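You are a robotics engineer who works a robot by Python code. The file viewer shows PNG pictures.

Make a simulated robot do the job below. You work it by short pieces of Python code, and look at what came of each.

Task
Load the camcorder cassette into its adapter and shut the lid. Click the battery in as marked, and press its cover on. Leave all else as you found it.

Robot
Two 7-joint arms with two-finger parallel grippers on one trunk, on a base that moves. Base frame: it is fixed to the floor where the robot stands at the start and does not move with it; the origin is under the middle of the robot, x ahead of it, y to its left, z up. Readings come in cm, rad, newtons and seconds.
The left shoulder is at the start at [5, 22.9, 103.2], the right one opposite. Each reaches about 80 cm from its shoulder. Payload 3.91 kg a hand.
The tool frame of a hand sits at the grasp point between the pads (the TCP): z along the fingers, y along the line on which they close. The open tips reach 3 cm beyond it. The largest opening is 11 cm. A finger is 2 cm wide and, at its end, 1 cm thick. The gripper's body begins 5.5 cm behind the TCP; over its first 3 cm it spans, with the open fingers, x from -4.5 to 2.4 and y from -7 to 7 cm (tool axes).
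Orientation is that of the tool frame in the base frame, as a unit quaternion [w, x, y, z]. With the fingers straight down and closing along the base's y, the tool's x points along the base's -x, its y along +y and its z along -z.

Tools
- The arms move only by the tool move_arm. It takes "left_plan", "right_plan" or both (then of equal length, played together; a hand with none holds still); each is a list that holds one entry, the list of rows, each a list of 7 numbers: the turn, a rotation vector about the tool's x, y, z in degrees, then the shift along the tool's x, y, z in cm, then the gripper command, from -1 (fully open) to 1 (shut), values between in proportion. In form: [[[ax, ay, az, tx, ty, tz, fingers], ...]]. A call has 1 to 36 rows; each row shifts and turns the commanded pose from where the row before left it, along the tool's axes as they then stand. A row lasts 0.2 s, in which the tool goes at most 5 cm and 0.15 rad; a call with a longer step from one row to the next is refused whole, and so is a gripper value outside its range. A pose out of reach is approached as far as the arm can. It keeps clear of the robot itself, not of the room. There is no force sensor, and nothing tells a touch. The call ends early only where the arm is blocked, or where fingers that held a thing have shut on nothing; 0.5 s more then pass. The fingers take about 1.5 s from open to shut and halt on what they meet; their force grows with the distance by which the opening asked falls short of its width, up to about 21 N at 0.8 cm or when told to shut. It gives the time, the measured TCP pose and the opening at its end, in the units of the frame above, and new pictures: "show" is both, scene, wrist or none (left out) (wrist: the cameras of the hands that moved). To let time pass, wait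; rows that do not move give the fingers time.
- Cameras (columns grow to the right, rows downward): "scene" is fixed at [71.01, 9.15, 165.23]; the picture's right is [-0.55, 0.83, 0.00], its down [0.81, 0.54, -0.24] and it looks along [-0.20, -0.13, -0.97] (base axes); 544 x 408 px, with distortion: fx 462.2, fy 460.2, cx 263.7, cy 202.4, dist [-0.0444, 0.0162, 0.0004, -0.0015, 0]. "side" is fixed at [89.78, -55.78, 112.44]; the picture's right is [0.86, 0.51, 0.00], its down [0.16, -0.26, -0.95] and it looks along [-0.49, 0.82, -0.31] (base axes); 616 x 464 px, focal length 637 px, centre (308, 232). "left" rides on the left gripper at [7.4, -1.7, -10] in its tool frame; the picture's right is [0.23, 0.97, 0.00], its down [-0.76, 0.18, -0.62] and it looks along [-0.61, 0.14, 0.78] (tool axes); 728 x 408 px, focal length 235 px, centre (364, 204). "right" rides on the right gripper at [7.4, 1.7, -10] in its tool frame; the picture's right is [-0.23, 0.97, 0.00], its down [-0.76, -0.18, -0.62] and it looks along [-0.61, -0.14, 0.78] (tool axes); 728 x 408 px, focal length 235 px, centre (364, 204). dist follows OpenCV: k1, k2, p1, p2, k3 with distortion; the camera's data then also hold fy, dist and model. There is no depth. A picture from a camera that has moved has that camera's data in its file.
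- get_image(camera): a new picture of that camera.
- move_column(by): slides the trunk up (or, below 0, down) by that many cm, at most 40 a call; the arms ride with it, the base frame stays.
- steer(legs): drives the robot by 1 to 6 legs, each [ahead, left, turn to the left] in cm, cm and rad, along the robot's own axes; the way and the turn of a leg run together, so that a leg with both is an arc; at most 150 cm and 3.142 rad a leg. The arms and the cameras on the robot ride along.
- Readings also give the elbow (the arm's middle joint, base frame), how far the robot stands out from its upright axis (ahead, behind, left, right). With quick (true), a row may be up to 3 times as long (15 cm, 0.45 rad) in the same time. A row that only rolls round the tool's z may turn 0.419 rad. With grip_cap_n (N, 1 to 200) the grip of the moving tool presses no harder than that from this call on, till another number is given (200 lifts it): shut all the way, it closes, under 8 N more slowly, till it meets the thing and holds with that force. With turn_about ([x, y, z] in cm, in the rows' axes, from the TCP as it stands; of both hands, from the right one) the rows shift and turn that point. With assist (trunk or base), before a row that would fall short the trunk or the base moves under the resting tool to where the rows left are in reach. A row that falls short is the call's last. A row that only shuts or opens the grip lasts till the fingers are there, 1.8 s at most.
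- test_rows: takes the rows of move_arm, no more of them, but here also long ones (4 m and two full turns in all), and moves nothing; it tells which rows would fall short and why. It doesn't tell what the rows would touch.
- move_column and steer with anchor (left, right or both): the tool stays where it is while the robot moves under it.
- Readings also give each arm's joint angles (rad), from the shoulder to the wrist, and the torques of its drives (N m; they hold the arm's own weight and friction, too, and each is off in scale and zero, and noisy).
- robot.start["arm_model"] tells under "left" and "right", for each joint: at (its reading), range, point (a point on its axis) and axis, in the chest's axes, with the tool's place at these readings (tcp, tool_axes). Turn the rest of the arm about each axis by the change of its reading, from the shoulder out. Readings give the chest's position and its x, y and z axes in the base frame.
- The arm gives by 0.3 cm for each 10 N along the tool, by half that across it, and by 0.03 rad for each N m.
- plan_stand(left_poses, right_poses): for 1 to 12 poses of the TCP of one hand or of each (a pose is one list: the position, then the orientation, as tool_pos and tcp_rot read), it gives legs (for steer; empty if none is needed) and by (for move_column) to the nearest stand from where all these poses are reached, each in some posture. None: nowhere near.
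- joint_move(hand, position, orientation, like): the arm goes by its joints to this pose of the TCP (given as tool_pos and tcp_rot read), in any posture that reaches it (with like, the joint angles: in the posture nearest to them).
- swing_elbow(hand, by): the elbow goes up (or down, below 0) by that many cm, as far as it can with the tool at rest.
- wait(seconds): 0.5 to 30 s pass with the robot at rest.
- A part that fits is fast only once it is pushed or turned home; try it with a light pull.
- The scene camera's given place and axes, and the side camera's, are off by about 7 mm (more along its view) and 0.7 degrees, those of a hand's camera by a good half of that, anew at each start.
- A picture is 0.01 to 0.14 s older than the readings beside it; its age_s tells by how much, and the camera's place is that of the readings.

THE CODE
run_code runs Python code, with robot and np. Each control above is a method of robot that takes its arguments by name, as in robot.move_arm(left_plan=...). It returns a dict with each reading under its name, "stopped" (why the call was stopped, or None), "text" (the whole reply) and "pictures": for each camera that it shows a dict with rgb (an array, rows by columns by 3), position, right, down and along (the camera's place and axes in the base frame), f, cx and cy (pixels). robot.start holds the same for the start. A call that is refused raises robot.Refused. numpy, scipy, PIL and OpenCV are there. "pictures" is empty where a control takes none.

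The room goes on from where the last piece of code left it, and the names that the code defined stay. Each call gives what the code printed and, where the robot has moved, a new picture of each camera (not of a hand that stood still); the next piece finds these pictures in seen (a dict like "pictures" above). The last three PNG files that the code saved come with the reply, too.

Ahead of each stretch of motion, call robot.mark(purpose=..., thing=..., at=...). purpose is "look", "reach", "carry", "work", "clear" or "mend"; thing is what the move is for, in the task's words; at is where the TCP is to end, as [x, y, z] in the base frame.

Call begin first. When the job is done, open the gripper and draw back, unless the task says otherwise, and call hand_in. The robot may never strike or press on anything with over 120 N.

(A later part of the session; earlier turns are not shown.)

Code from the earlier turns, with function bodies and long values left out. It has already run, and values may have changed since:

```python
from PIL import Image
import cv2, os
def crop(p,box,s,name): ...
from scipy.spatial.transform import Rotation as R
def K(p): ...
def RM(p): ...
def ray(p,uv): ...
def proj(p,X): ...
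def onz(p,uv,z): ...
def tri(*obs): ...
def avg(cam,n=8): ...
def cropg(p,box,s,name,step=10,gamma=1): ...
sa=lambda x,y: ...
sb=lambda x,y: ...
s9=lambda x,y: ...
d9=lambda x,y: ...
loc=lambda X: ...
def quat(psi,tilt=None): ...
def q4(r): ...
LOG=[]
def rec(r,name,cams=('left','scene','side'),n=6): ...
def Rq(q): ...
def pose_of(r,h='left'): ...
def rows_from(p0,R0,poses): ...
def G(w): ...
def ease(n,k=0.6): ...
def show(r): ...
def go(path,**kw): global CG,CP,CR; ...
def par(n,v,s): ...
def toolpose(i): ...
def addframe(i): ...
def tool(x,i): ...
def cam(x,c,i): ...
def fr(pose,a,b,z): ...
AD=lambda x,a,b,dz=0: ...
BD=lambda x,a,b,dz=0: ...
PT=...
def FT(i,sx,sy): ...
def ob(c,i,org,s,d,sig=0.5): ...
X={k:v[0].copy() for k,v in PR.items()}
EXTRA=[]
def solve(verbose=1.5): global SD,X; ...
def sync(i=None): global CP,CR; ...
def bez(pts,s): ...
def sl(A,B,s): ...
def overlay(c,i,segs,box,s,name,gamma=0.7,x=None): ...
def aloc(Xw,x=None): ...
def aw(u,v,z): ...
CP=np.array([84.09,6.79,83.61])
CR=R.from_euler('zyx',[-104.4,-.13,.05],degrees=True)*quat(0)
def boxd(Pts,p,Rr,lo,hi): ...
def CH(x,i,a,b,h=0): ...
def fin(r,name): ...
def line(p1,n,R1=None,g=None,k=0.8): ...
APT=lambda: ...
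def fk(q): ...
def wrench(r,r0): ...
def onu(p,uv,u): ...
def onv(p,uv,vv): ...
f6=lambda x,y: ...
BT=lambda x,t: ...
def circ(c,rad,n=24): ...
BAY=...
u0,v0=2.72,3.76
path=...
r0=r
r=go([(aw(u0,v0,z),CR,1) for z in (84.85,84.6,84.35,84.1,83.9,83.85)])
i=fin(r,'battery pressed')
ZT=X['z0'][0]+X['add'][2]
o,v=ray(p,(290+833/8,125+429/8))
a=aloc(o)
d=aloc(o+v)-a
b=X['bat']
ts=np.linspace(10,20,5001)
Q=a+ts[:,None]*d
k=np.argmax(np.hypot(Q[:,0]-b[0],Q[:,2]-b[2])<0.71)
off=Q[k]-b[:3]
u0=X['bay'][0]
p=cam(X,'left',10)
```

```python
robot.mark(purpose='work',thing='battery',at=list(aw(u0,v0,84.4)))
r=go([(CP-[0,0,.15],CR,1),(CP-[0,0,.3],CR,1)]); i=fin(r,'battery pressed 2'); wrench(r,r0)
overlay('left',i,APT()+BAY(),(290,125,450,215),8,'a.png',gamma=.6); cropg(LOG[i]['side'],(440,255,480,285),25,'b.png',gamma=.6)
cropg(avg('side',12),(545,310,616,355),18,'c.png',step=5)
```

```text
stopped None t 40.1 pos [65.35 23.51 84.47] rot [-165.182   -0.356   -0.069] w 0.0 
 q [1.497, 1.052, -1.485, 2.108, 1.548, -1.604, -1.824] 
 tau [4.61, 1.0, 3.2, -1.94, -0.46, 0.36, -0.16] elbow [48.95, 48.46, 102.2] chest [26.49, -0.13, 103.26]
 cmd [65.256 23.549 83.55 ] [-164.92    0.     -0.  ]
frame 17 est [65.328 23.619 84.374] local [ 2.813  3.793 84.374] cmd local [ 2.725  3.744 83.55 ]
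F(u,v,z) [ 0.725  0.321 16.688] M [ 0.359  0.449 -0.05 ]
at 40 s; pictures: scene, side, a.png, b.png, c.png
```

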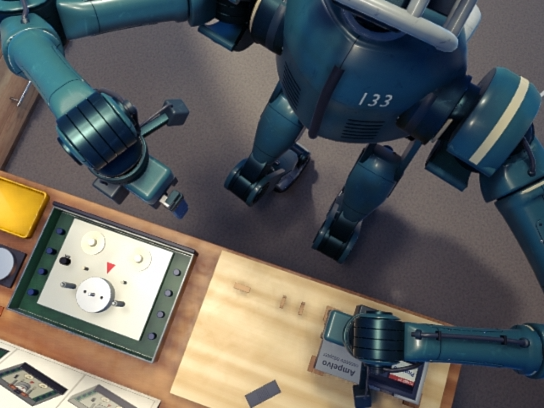

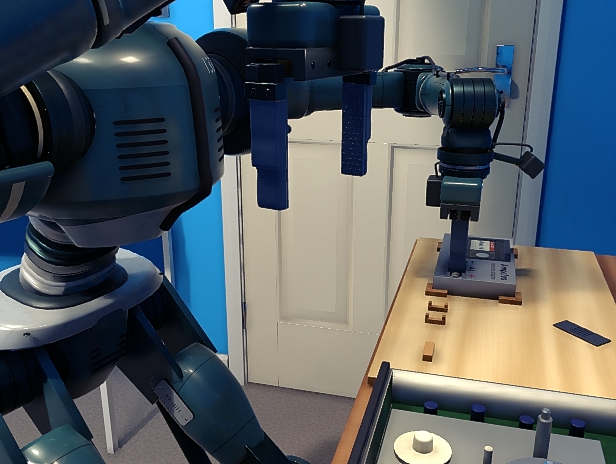

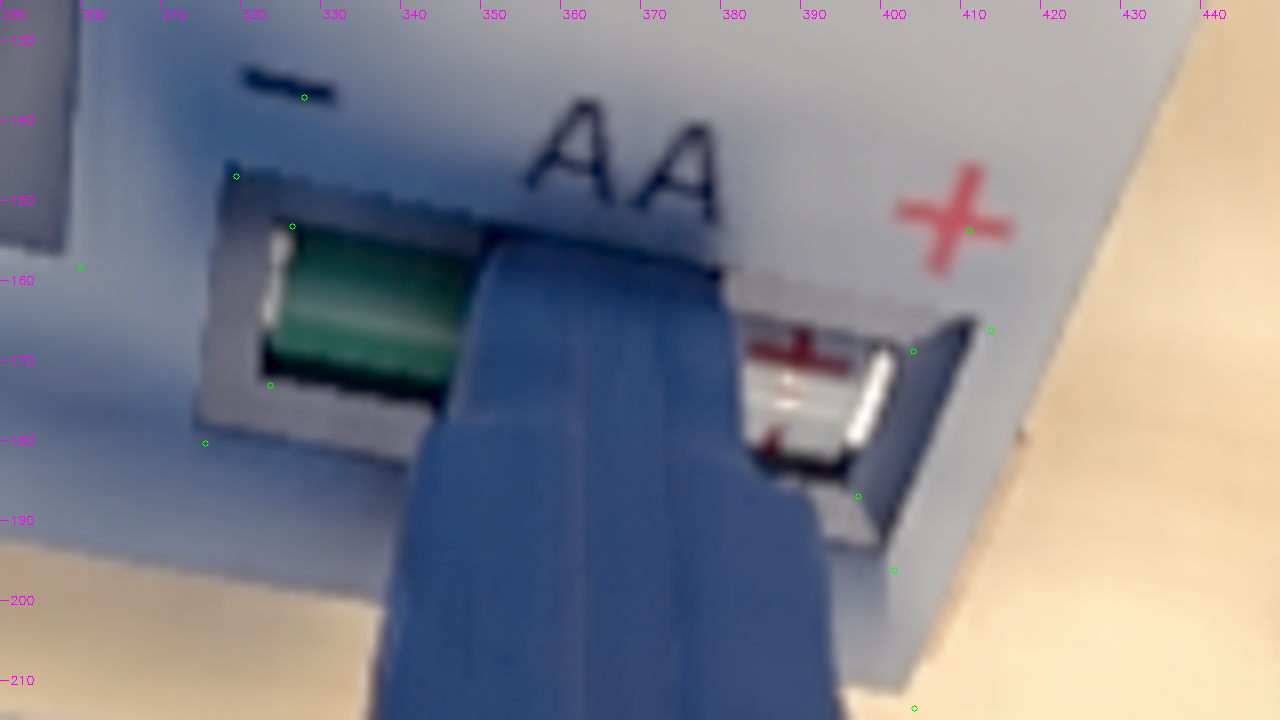

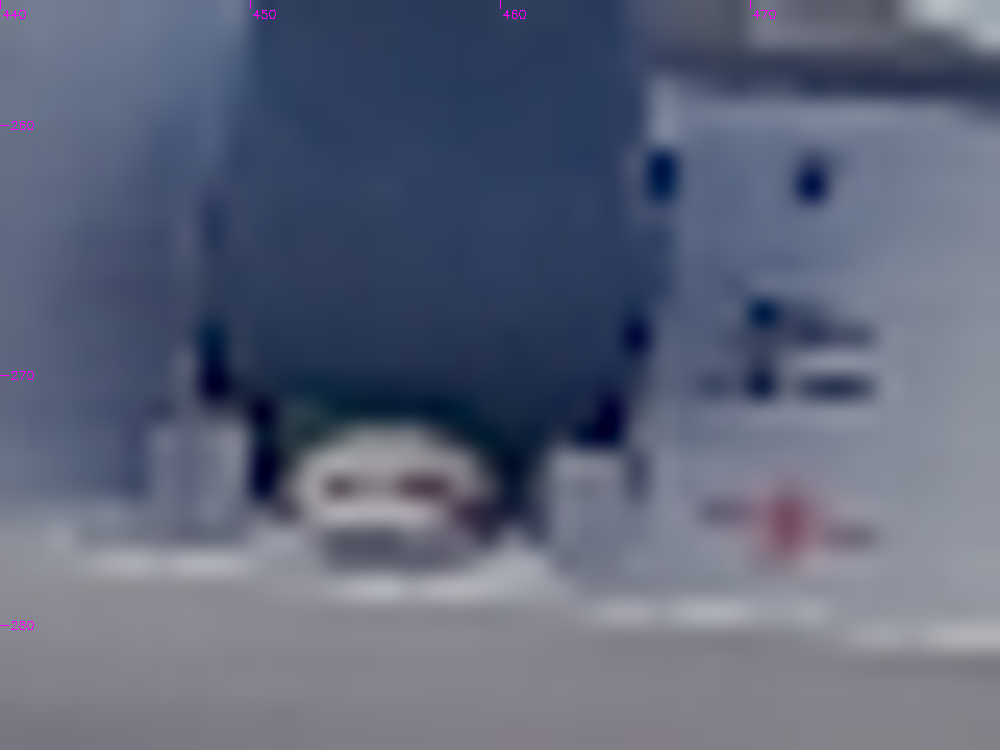

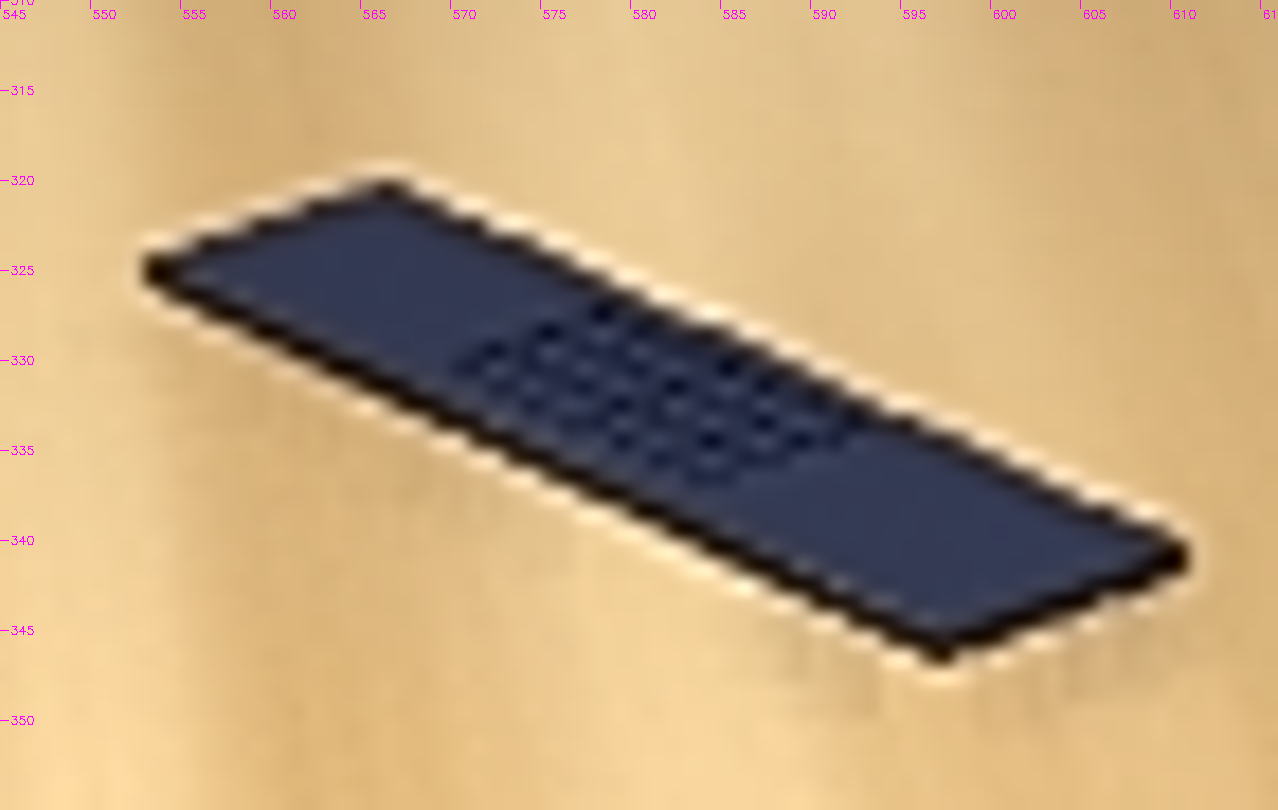

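```python
cv_=X['cov']; RC=quat(np.degrees(cv_[2])-180); end=np.array([cv_[0],cv_[1],82.85])
st=CP+[0,0,.9]
ctrl=[st,st+[0,0,4],[74,20,87.5],[cv_[0],cv_[1],87],[cv_[0],cv_[1],85],end]
path=[(st,CR,1)]+[(bez(ctrl,s),sl(CR,RC,np.clip((k-.5)/9,0,1)),G(np.clip((k-1)*1.3,0,7.2))) for k,s in enumerate(ease(13,.8))]
print(np.array([aloc(p[0]) for p in path]))
robot.mark(purpose='reach',thing='battery cover',at=[cv_[0],cv_[1],82.15])
r=go(path); i=fin(r,'above cover')
overlay('left',i,[[PT['cov'+k](X)] for k in 'abcd'],(285,120,445,215),8,'a.png',gamma=.7); cropg(LOG[i]['side'],(536,290,616,360),14,'b.png',gamma=.8); cropg(LOG[i]['side'],(440,255,480,285),25,'c.png',gamma=.6)
```

```text
[[ 2.725  3.744 84.45 ]
 [ 2.785  3.698 84.987]
 [ 3.184  3.397 85.782]
 [ 4.23   2.613 86.536]
 [ 6.044  1.259 87.04 ]
 [ 8.474 -0.542 87.207]
 [11.137 -2.502 87.047]
 [13.579 -4.287 86.615]
 [15.448 -5.644 85.979]
 [16.613 -6.486 85.221]
 [17.176 -6.891 84.432]
 [17.364 -7.026 83.712]
 [17.399 -7.05  83.159]
 [17.4   -7.052 82.85 ]]
stopped None t 43.4 pos [82.08 16.86 82.89] rot [-119.487    0.      -0.   ] w 7.17 
 q [1.513, 0.531, -1.518, 1.311, 1.517, -1.58, -1.302] 
 tau [15.66, 0.65, 7.86, -1.77, -0.2, -0.22, -0.24] elbow [59.53, 36.94, 101.81] chest [26.54, -0.06, 103.26]
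 cmd [82.235 16.943 82.85 ] [-119.409    0.      -0.   ]
frame 18 est [82.13  16.891 82.93 ] local [17.286 -7.075 82.93 ] cmd local [17.4   -7.052 82.85 ]
at 43 s; pictures: scene, left, side, a.png, b.png, c.png
```

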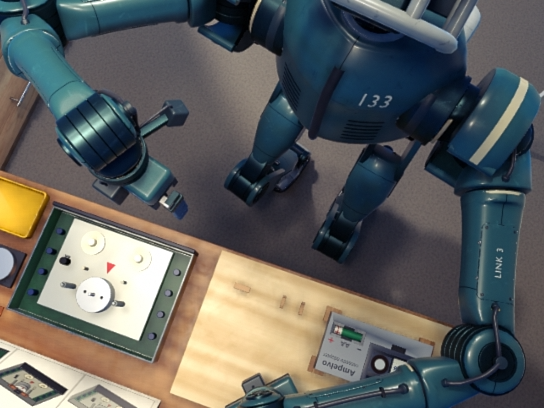

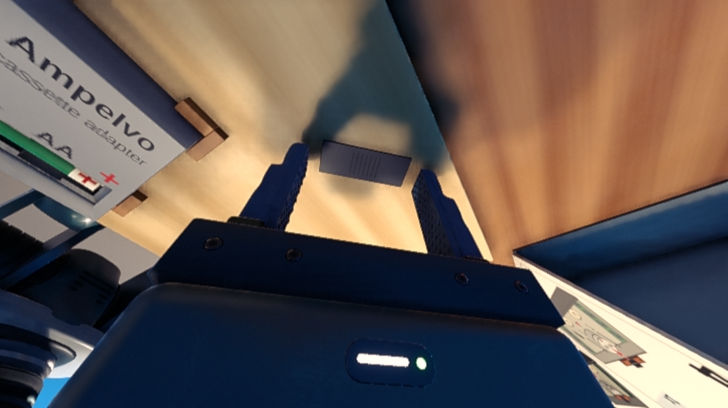

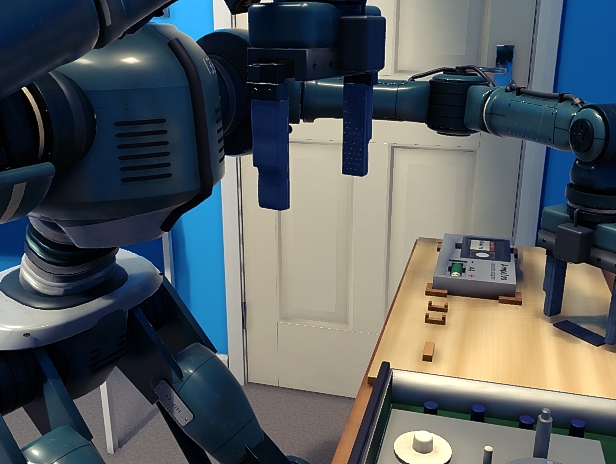

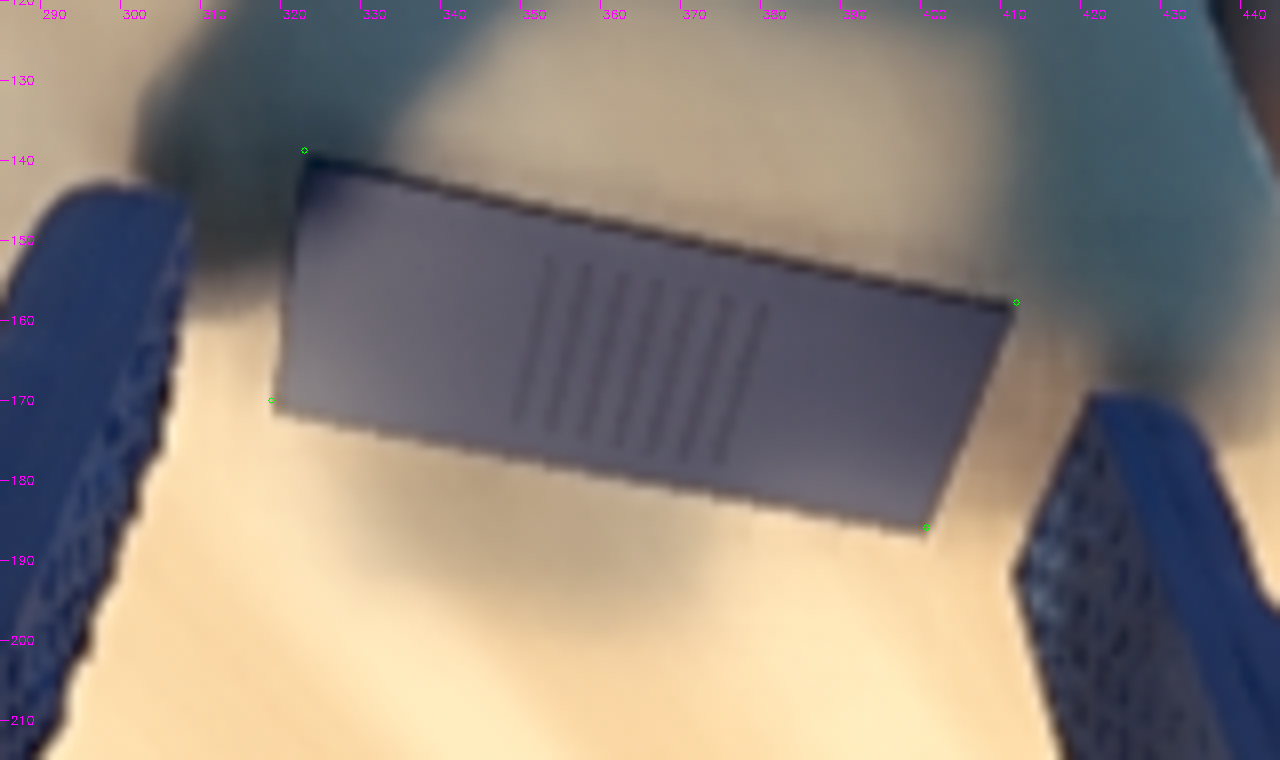

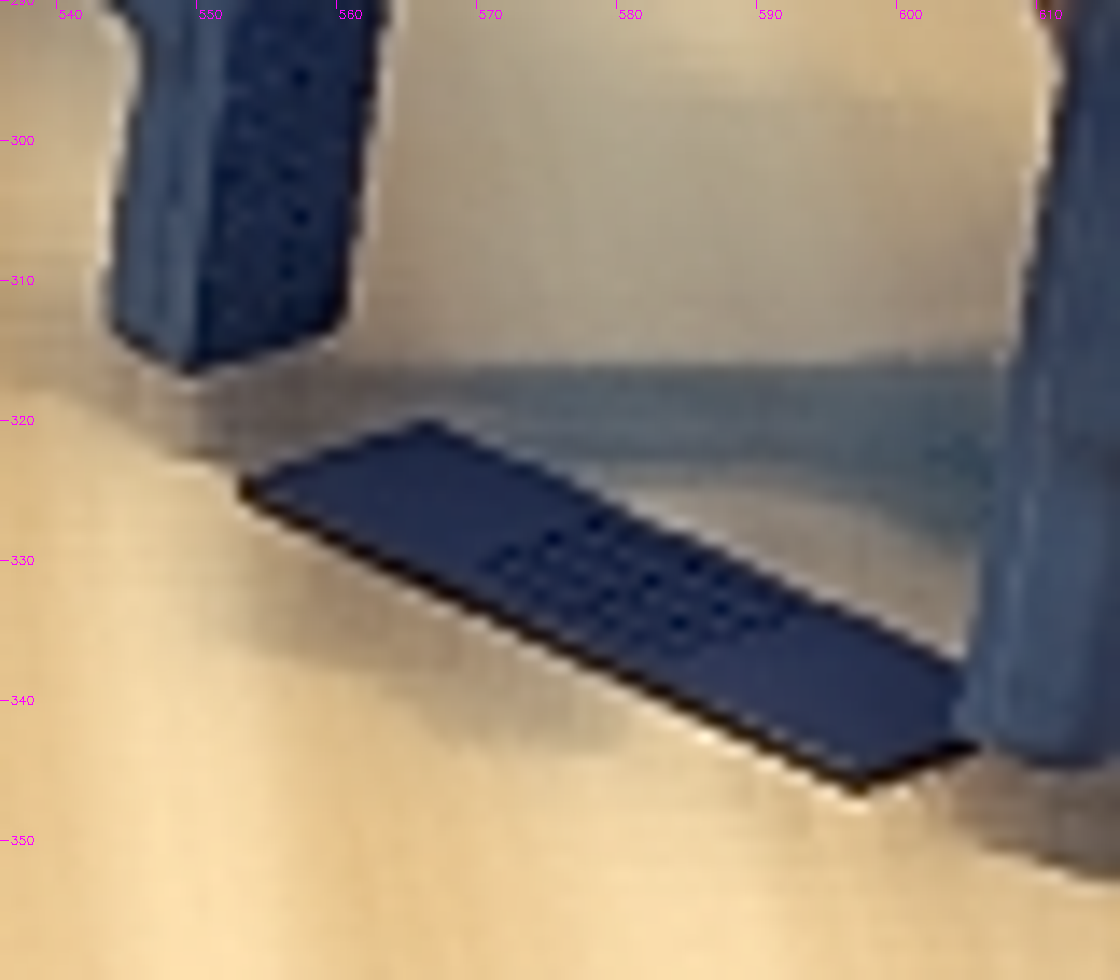

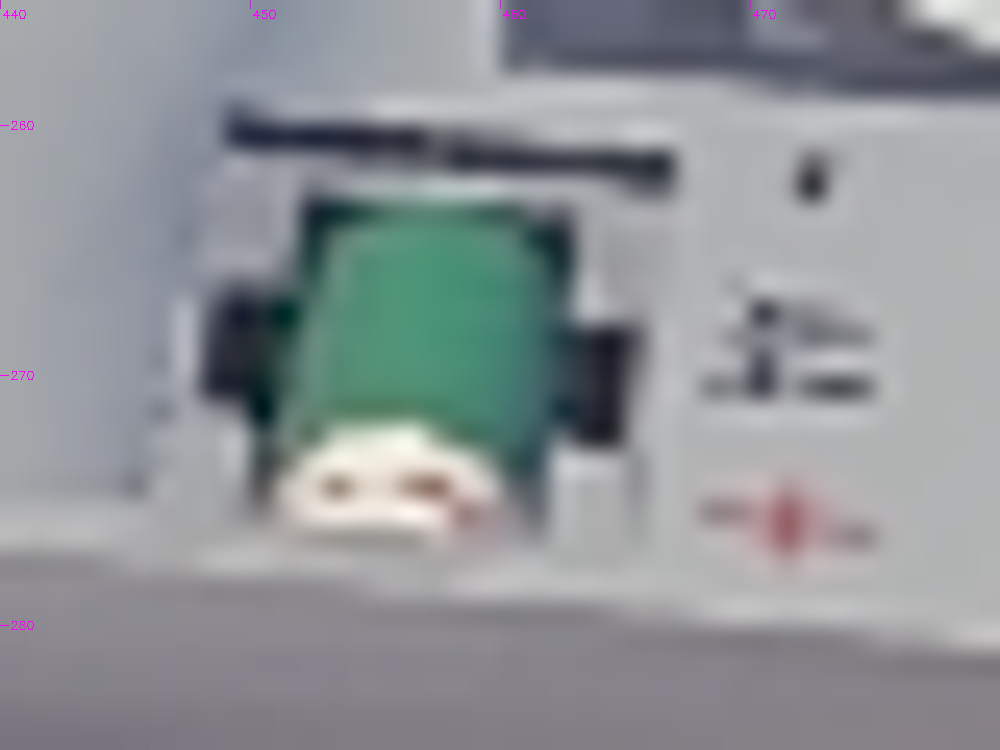

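```python
for nm,(a,b) in {'a':(-1,1),'b':(1,1),'c':(1,-1),'d':(-1,-1)}.items():
    for t,h in(('t',1),('0',0)): PT['cov'+nm+t]=lambda x,a=a,b=b,h=h:fr(x['cov'],a*x['covd'][0]/2,b*x['covd'][1]/2,x['z0'][0]+x['covd'][2]*h)
ob('left',18,(285,120),8,{'covat':(272,411),'covdt':(926,536),'covb0':(305,153),'covct':(1017,315),(1,1):(1090,394),(-1,1):(1011,573),(1,-1):(194,201)},.4)
ob('side',18,(536,290),14,{(-1,-1):(192,377),(1,-1):(345,328),'covbt':(430,418),'covd0':(857,797)})
solve(1.2); print(X['z0'],X['cov'],np.degrees(X['cov'][2])-180,X['covd'],tool(X,18)[0],X['fing'])
d=np.r_[X['cov'][:2]-tool(X,18)[0][:2],0]; print(d)
end=CP+d*.8; end[2]=X['z0'][0]+3.0-.08
robot.mark(purpose='reach',thing='battery cover',at=list(end))
r0=r
r=go([(CP+(end-CP)*[.8,.8,.4],CR,G(7.2)),(CP+(end-CP)*[1,1,.8],CR,G(6.8)),(end,CR,G(6.8))]); i=fin(r,'at cover'); wrench(r,r0)
overlay('left',i,[[PT['cov'+k+'t'](X)] for k in 'abcd'],(285,120,445,215),8,'a.png',gamma=.7); cropg(LOG[i]['side'],(536,290,616,360),14,'b.png',gamma=.8)
```

```text
rms 0.5201153441939145
[79.143] [82.229 16.929  1.057] -119.45861246686547 [2.329 5.981 0.169] [82.15  16.928 82.917] [0.955 3.006 0.097]
[0.079 0.001 0.   ]
stopped None t 44.3 pos [82.37 16.87 82.35] rot [-119.487    0.      -0.   ] w 6.79 
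 q [1.501, 0.525, -1.522, 1.295, 1.508, -1.567, -1.312] 
 tau [14.76, 0.35, 7.56, -1.78, -0.2, -0.2, -0.21] elbow [59.45, 36.36, 101.36] chest [26.53, -0.07, 103.26]
 cmd [82.298 16.944 82.063] [-119.409    0.      -0.   ]
frame 19 est [82.336 16.983 82.27 ] local [17.509 -7.036 82.27 ] cmd local [17.463 -7.064 82.063]
F(u,v,z) [-0.398  0.844  1.493] M [-0.137 -0.067 -0.03 ]
at 44 s; pictures: scene, left, side, a.png, b.png
```

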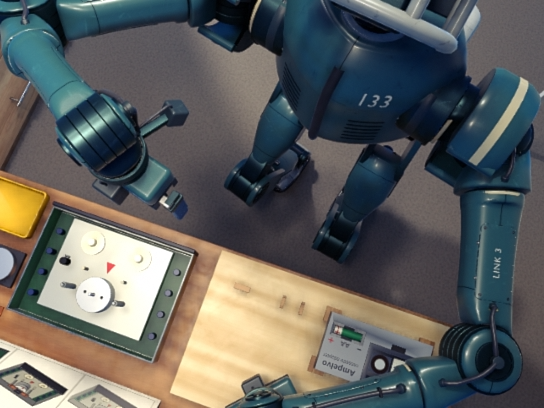

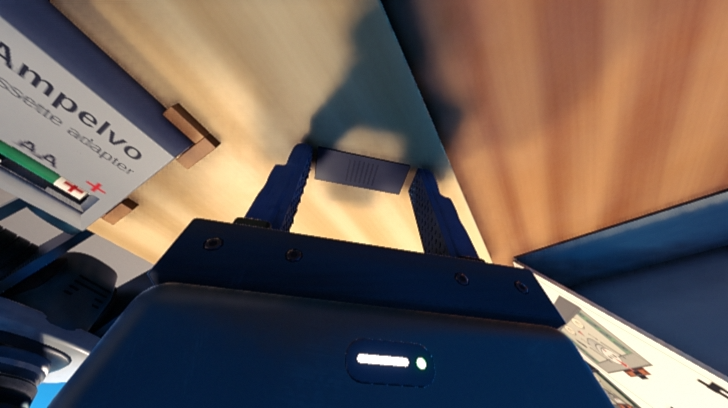

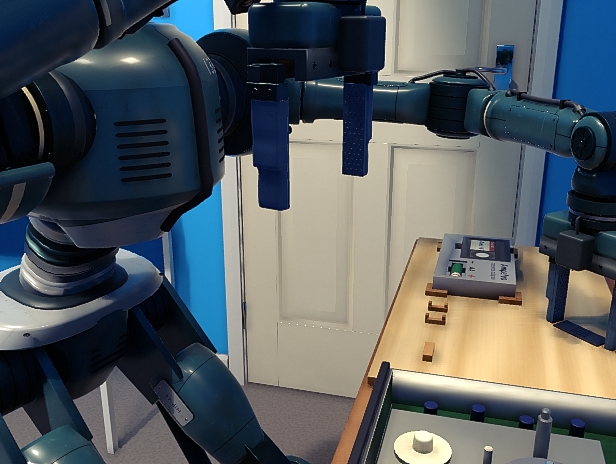

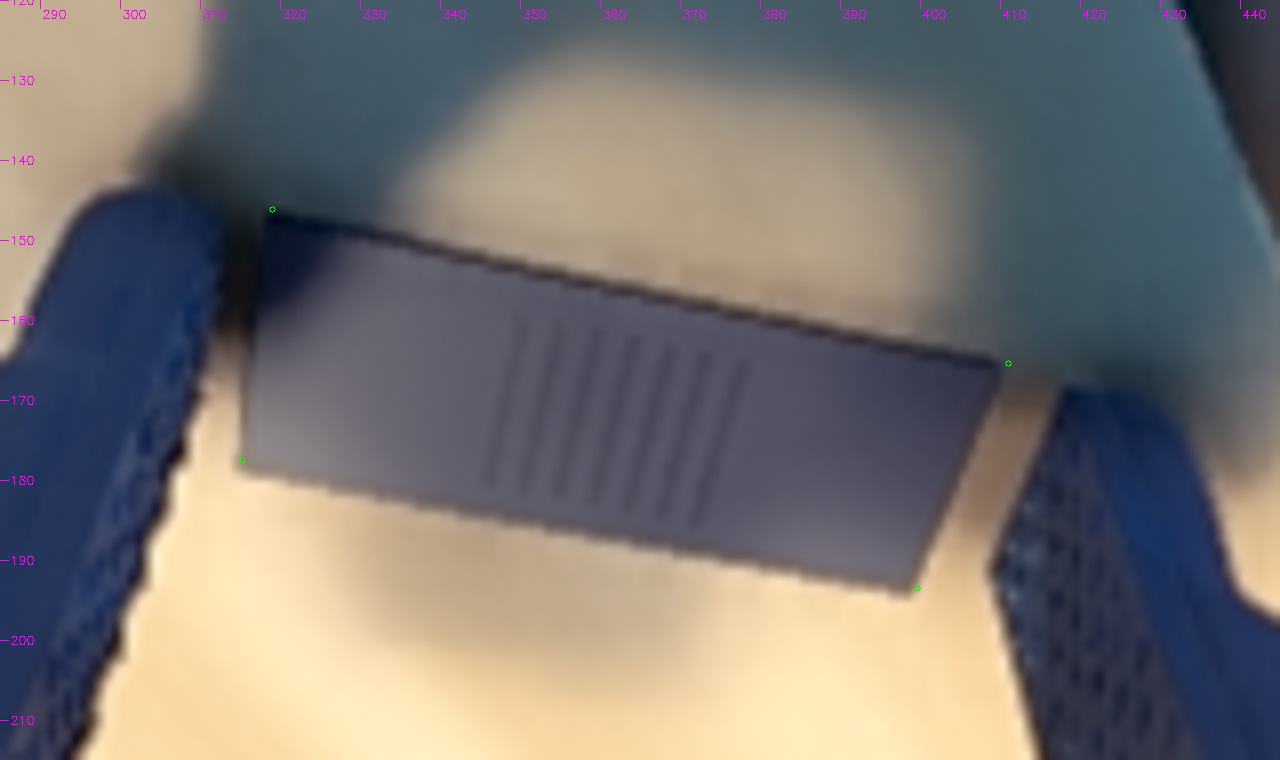

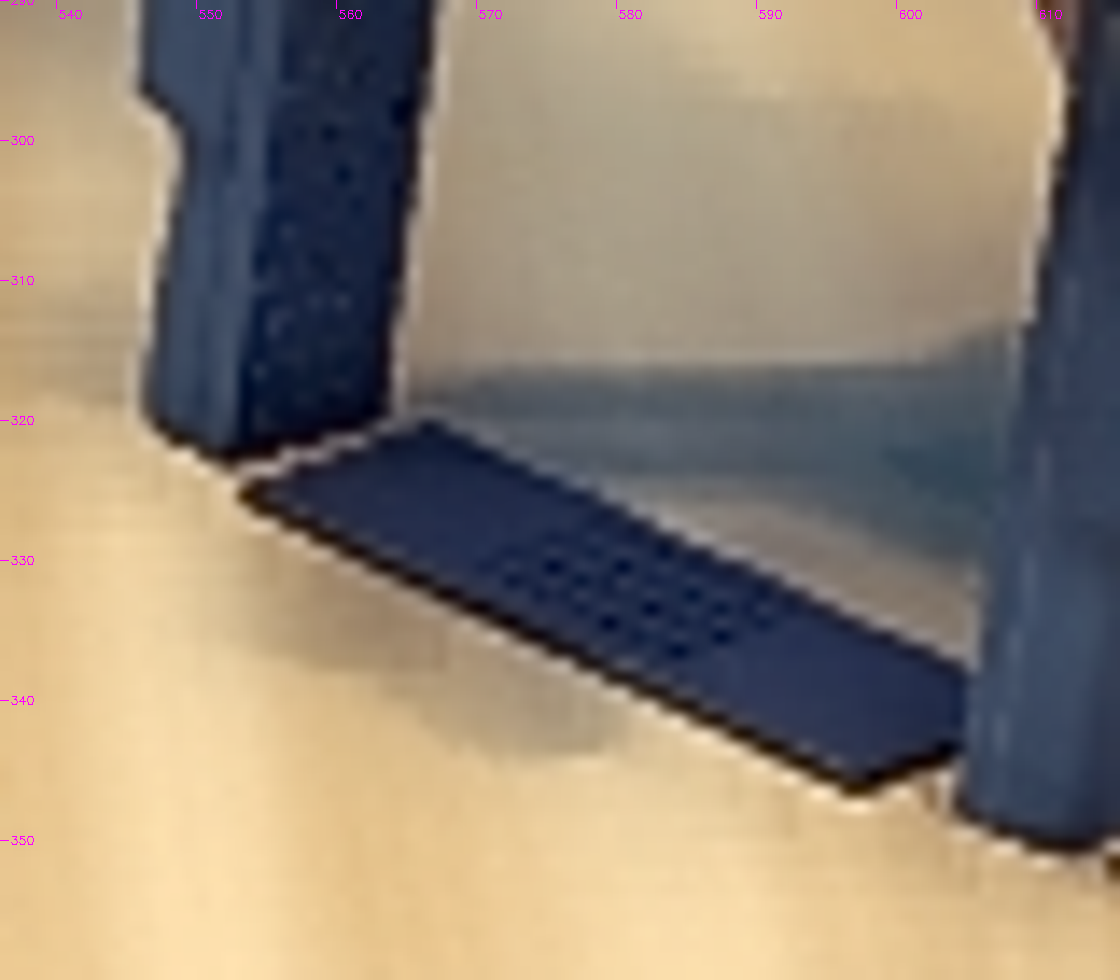

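```python
ob('left',19,(285,120),8,{'covat':(238,469),'covdt':(910,598),'covb0':(267,207),'covct':(1001,369)},.4)
ob('side',19,(536,290),14,{(-1,-1):(233,468),(1,-1):(388,418)})
solve(1.2); print(X['z0'],X['cov'],X['covd'],tool(X,19)[0],tool(X,18)[0])
r=go([(CP-[0,0,.04],CR,G(6.4)),(CP-[0,0,.04],CR,1)],grip_cap_n=8); i=fin(r,'grip cover'); wrench(r,r0)
overlay('left',i,[[PT['cov'+k+'t'](X)] for k in 'abcd'],(285,120,445,215),8,'a.png',gamma=.7); cropg(LOG[i]['side'],(536,290,616,360),14,'b.png',gamma=.8)
```

```text
rms 0.518899774674461
[79.158] [82.217 16.927  1.057] [2.338 5.973 0.168] [82.388 17.    82.222] [82.139 16.924 82.927]
stopped None t 45.3 pos [82.37 16.87 82.35] rot [-119.487    0.      -0.   ] w 5.94 
 q [1.501, 0.525, -1.522, 1.293, 1.508, -1.567, -1.312] 
 tau [14.57, 0.74, 7.06, -1.55, -0.11, -0.11, -0.17] elbow [59.45, 36.36, 101.36] chest [26.52, -0.07, 103.26]
 cmd [82.298 16.944 82.023] [-119.409    0.      -0.   ]
frame 20 est [82.335 16.981 82.269] local [17.51  -7.037 82.269] cmd local [17.465 -7.064 82.023]
F(u,v,z) [ 1.856 -0.749  2.496] M [ 0.275  0.336 -0.069]
at 45 s; pictures: scene, left, side, a.png, b.png
```

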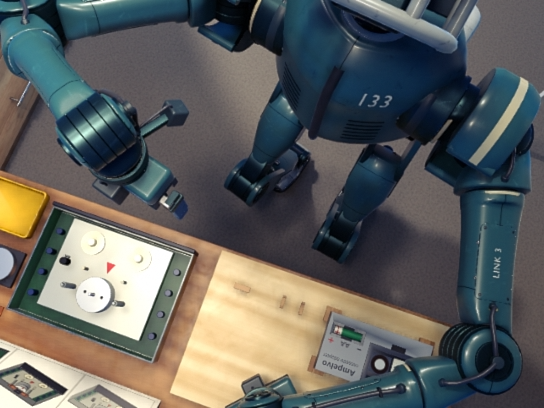

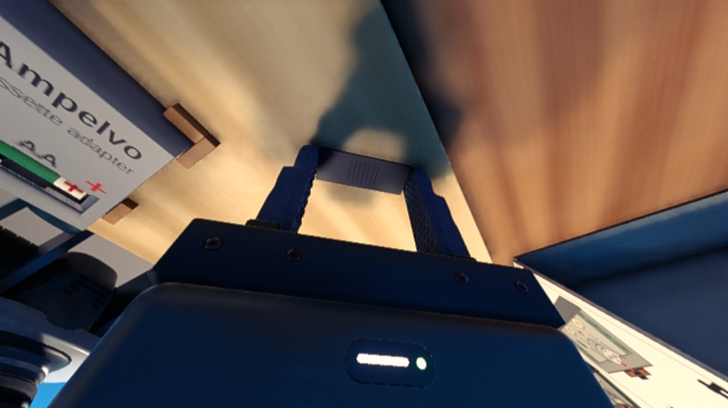

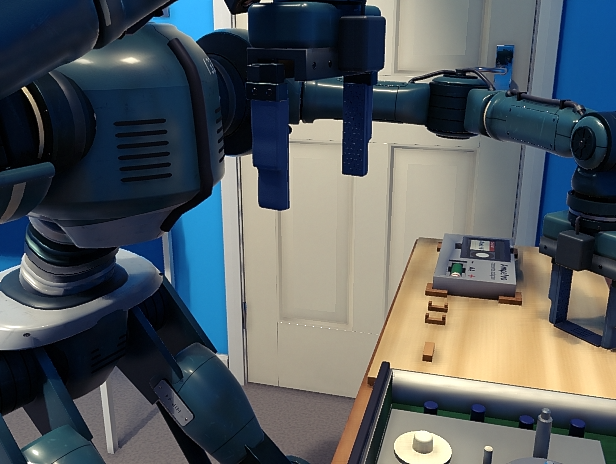

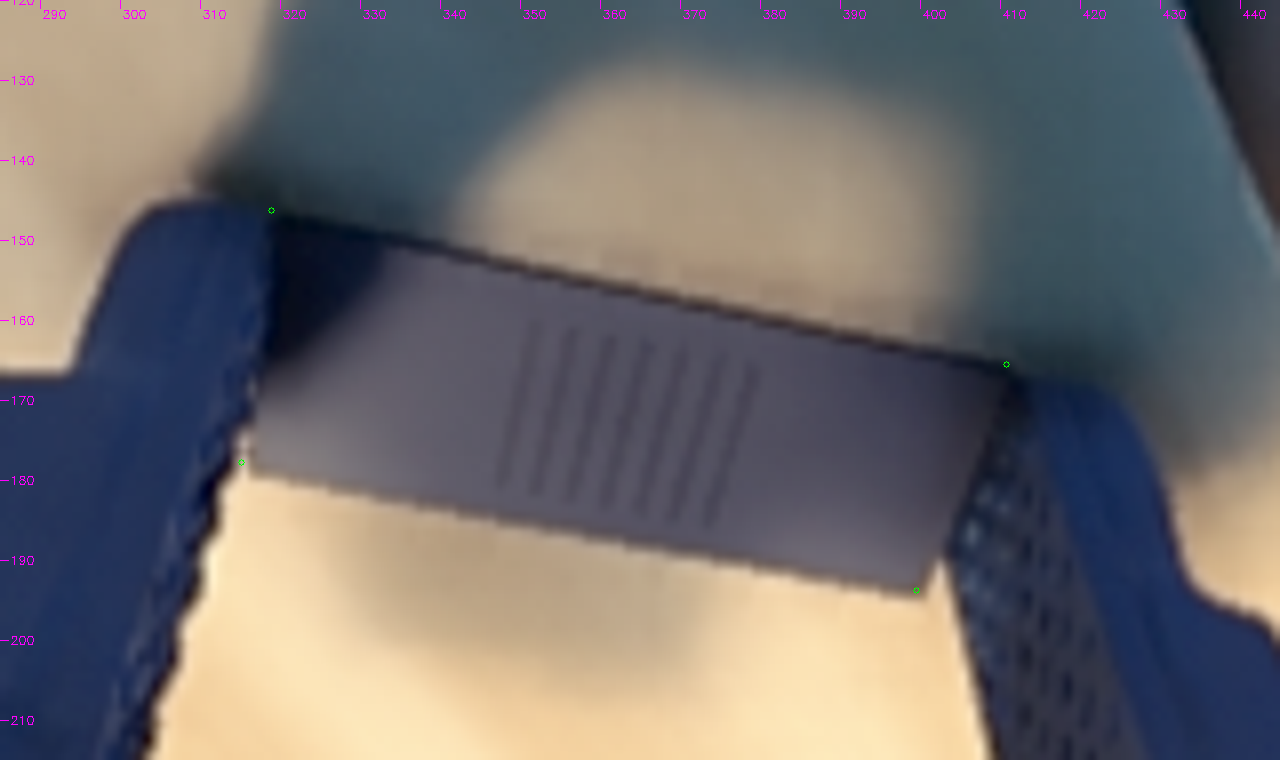

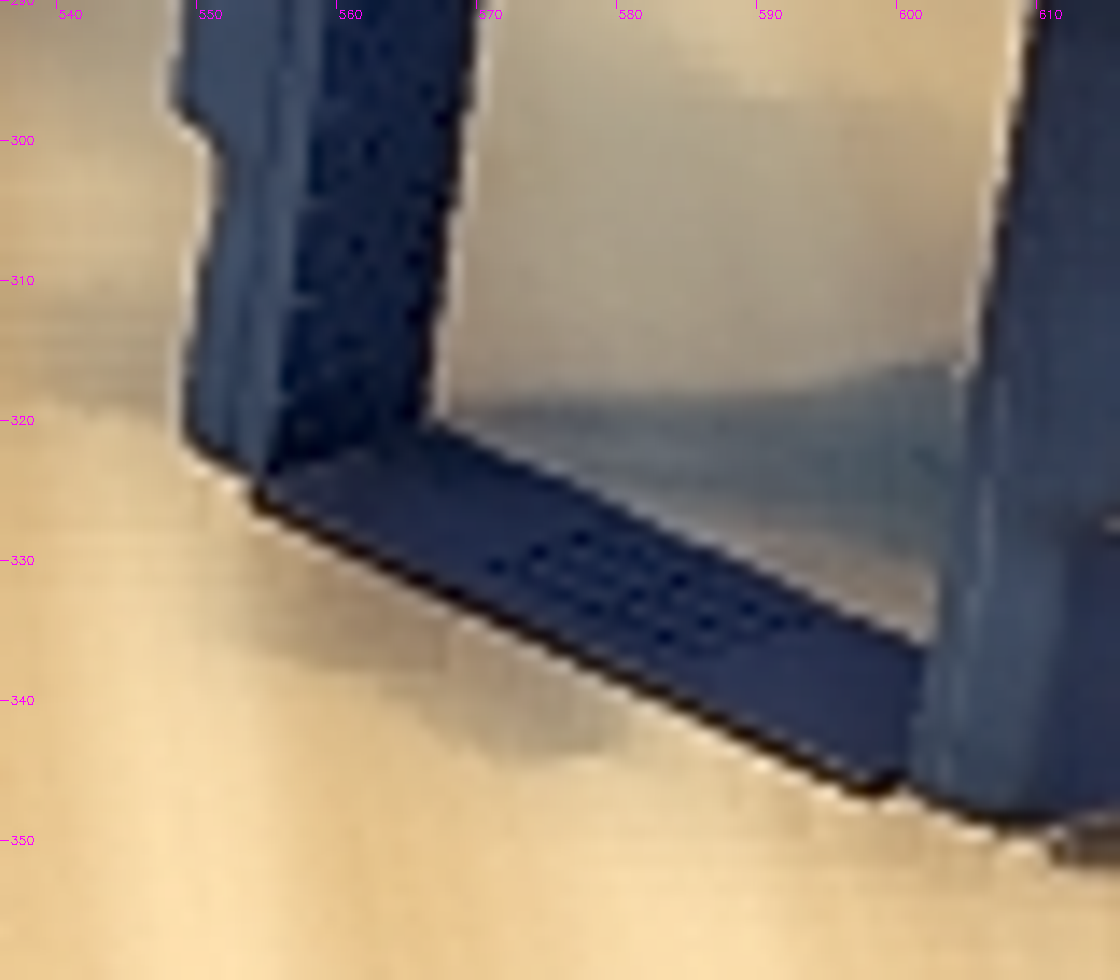

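```python
PSI=np.degrees(X['ad'][2]); RD=quat(PSI-180); end=aw(2.85,3.78,85.1)
ctrl=[CP,CP+[0,0,5],aw(14,-4.5,88),aw(2.85,3.78,87.8),aw(2.85,3.78,86.5),end]
path=[(bez(ctrl,s),sl(CR,RD,np.clip((k-1)/10,0,1)),1) for k,s in enumerate(ease(15,.85))]
print(np.array([aloc(p[0]) for p in path]))
robot.mark(purpose='carry',thing='battery cover',at=list(aw(2.86,3.76,84.63)))
r=go(path); i=fin(r,'cover above recess')
overlay('left',i,APT(),(285,120,445,215),8,'a.png',gamma=.6); overlay('left',i,APT(),(70,0,500,200),3.3,'b.png'); cropg(LOG[i]['side'],(430,245,490,290),18,'c.png',gamma=.7)
```

```text
[[17.45  -7.052 82.527]
 [17.327 -6.961 83.411]
 [16.931 -6.668 84.464]
 [16.076 -6.034 85.488]
 [14.638 -4.968 86.335]
 [12.641 -3.486 86.923]
 [10.285 -1.739 87.225]
 [ 7.903  0.029 87.26 ]
 [ 5.839  1.561 87.077]
 [ 4.329  2.682 86.741]
 [ 3.425  3.353 86.325]
 [ 3.007  3.664 85.899]
 [ 2.874  3.762 85.523]
 [ 2.851  3.779 85.245]
 [ 2.85   3.78  85.1  ]]
stopped None t 48.6 pos [65.62 23.57 84.98] rot [-165.053   -0.03    -0.227] w 5.94 
 q [1.525, 1.051, -1.492, 2.101, 1.571, -1.613, -1.824] 
 tau [10.22, 1.45, 7.5, -1.67, -0.23, -0.15, -0.13] elbow [49.11, 48.6, 102.49] chest [26.54, -0.06, 103.29]
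 cmd [65.365 23.613 85.1  ] [-164.925    0.      -0.   ]
frame 21 est [65.521 23.633 84.951] local [ 3.005  3.759 84.951] cmd local [ 2.85  3.78 85.1 ]
at 49 s; pictures: scene, left, side, a.png, b.png, c.png
```

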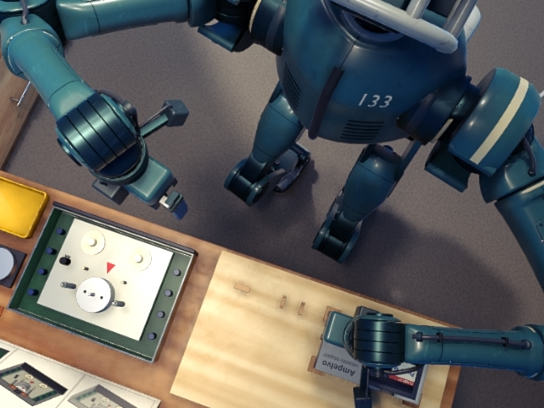

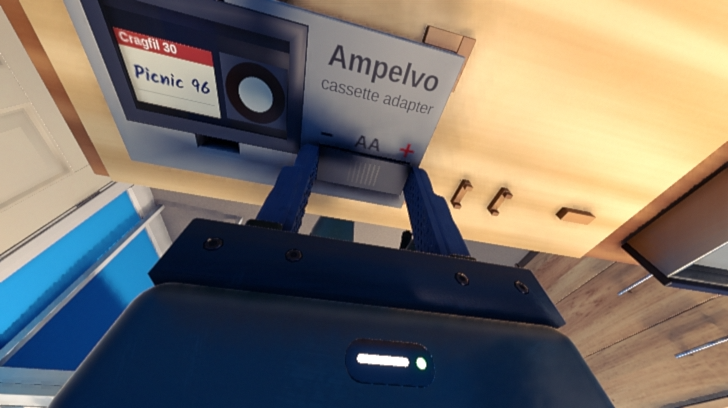

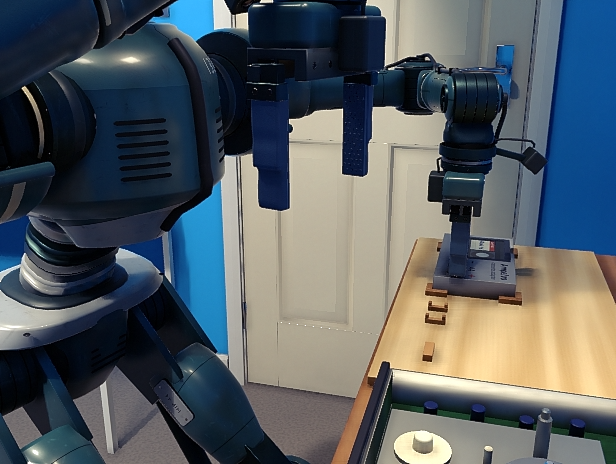

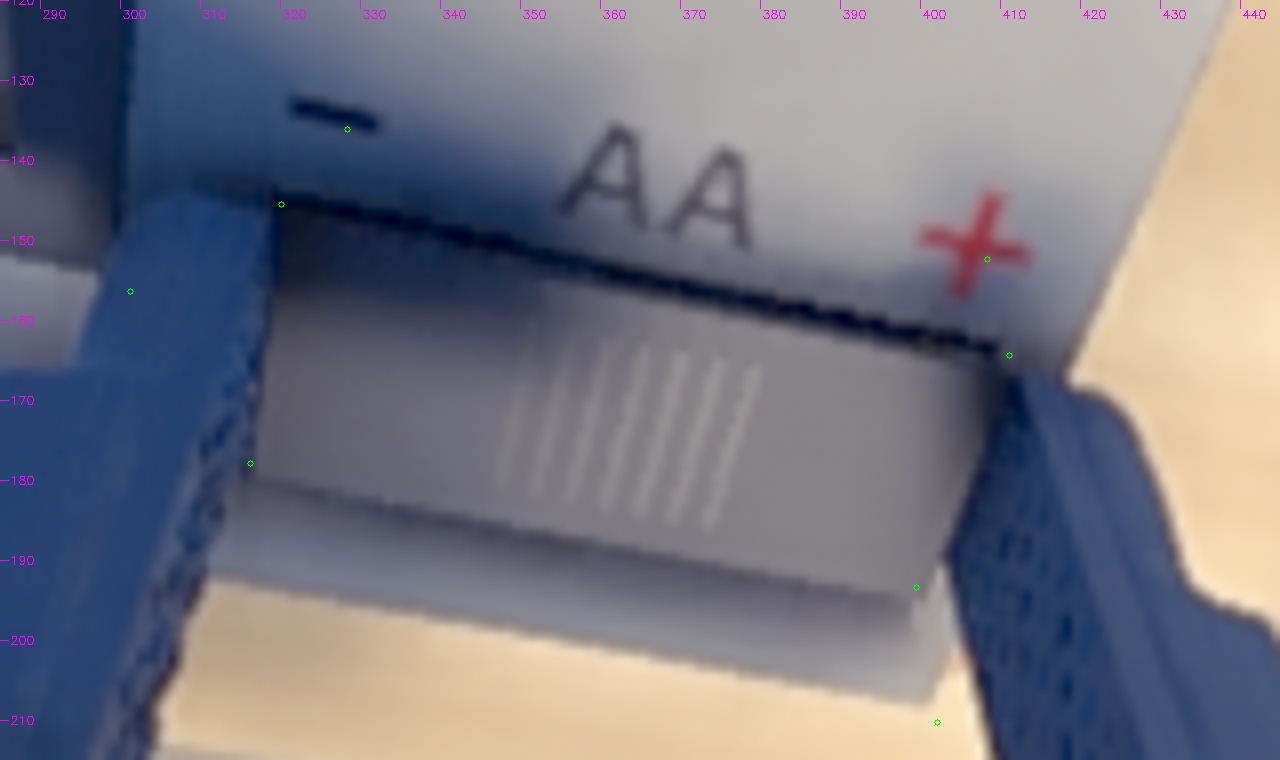

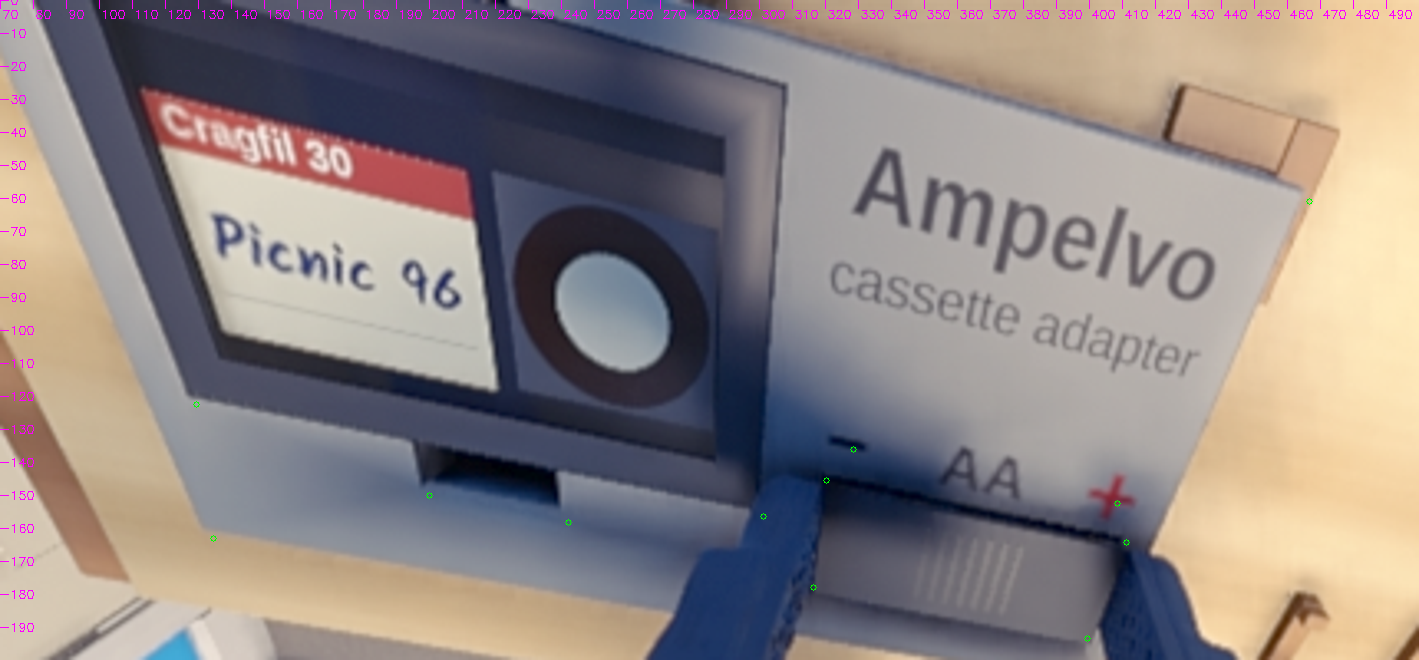

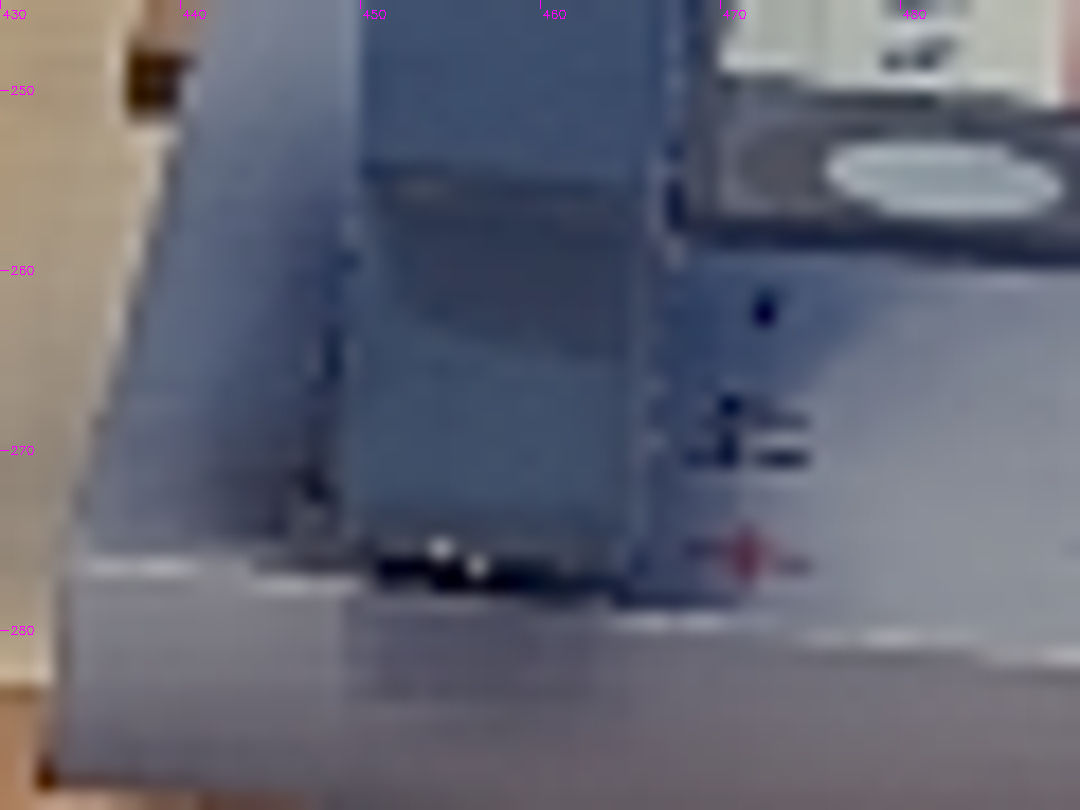

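```python
ob('left',21,(285,120),8,{'minus':(335,115),'plus':(975,245),'nr':(928,704)},.4)
ob('left',21,(70,0),3.3,{'wnl':(187,394),'nl':(203,528),'n2':(421,484),'n1':(560,508),'fr':(1304,186)},0.6)
EXTRA.append(lambda x:(tool(x,19)[0][2]-x['fing'][1]-x['z0'][0])/.04)
par('hc',[-.15,0,0],[.3,.05,.005])
def HC(x,i,a,b,h):
    p,Rr=tool(x,i); c=x['hc']; return p+Rr.apply(np.array([c[0],c[1],x['fing'][1]])+R.from_rotvec([0,0,c[2]]).apply([a*x['covd'][0]/2,-b*x['covd'][1]/2,-h*x['covd'][2]]))
for nm,(a,b) in {'a':(-1,1),'b':(1,1),'c':(1,-1),'d':(-1,-1)}.items():
    for t,h in(('t',1),('0',0)): PT['hc'+nm+t]=lambda x,a=a,b=b,h=h:HC(x,20,a,b,h)
ob('left',20,(285,120),8,{'hcat':(250,472),'hcdt':(922,600),'hcb0':(279,210),'hcct':(1013,371)},.3)
solve(1.2); ZT=X['z0'][0]+X['add'][2]
print(ZT,X['rec'],X['covd'],X['hc'],aloc(tool(X,21)[0]),aloc(CP))
print('cover',aloc(HC(X,21,0,0,0)),[aloc(HC(X,21,a,b,0)) for a,b in[(-1,1),(1,1),(1,-1),(-1,-1)]])
def rect(i,box=(-1,11,-1,10),s=60,z=None):
    p=cam(X,'left',i); us=np.arange(box[1],box[0],-1/s)-.5/s; vs=np.arange(box[3],box[2],-1/s)-.5/s
    UU,VV=np.meshgrid(us,vs,indexing='ij'); W=fr(X['ad'],UU.ravel(),VV.ravel(),np.full(UU.size,z or ZT)).T
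    uv=proj(p,W).reshape(*UU.shape,2).astype(np.float32)-.5
    return cv2.remap(p['rgb'],uv[...,0],uv[...,1],cv2.INTER_CUBIC)
def hp(a):
    g=np.log(a.astype(np.float32).mean(2)+10); return g-cv2.GaussianBlur(g,(0,0),15)
def shift(i,j):
    A,B=hp(rect(i)),hp(rect(j)); out=[]
    for (u,v,du,dv) in [(4.75,1.23,.5,.6),(4.75,3.75,.5,1.0),(4.75,6.4,.35,.6),(8.3,3.8,1.4,3.3)]:
        r0_,r1_,c0,c1=[int(60*t) for t in(11-u-du,11-u+du,10-v-dv,10-v+dv)]
        m=cv2.matchTemplate(B[r0_-12:r1_+12,c0-12:c1+12],A[r0_:r1_,c0:c1],cv2.TM_CCOEFF_NORMED); k=np.unravel_index(m.argmax(),m.shape); out.append([-(k[0]-12)/60,-(k[1]-12)/60,m.max()])
    return np.array(out)
print('features in 21 minus 16\n',shift(16,21),'\n15-16\n',shift(16,15))
def draw(i,name,cov=None):
    im=(255*(rect(i,(0,6,-.5,8),120)/255.)**.6).astype(np.uint8); q=X['rec']
    f=lambda u,v:(int((8-v)*120),int((6-u)*120))
    for a,b in[(-1,1),(1,1),(1,-1),(-1,-1)]: cv2.drawMarker(im,f(q[0]+a*q[2]/2,q[1]+b*q[3]/2),(0,255,0),0,14)
    Image.fromarray(im).save(name)
draw(16,'a.png');draw(21,'b.png')
```

```text
rms 0.5500470162082942
('left', 21, 'n1') [0.274 1.463]
81.60866242759751 [2.716 3.735 2.458 6.072] [2.345 5.964 0.149] [-0.127 -0.014 -0.002] [ 2.88   3.63  84.988] [ 2.835  3.77  85.1  ]
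cover [ 2.753  3.632 81.982] [array([ 1.577,  6.613, 81.971]), array([ 3.922,  6.615, 81.97 ]), array([ 3.928,  0.652, 81.993]), array([ 1.583,  0.649, 81.994])]
features in 21 minus 16
 [[-0.033 -0.017  0.929]
 [-0.017 -0.017  0.964]
 [-0.033 -0.033  0.978]
 [-0.05  -0.033  0.971]] 
15-16
 [[ 0.     0.     0.949]
 [ 0.017 -0.017  0.966]
 [ 0.017 -0.033  0.982]
 [-0.017 -0.017  0.961]]
at 49 s; pictures: a.png, b.png
```

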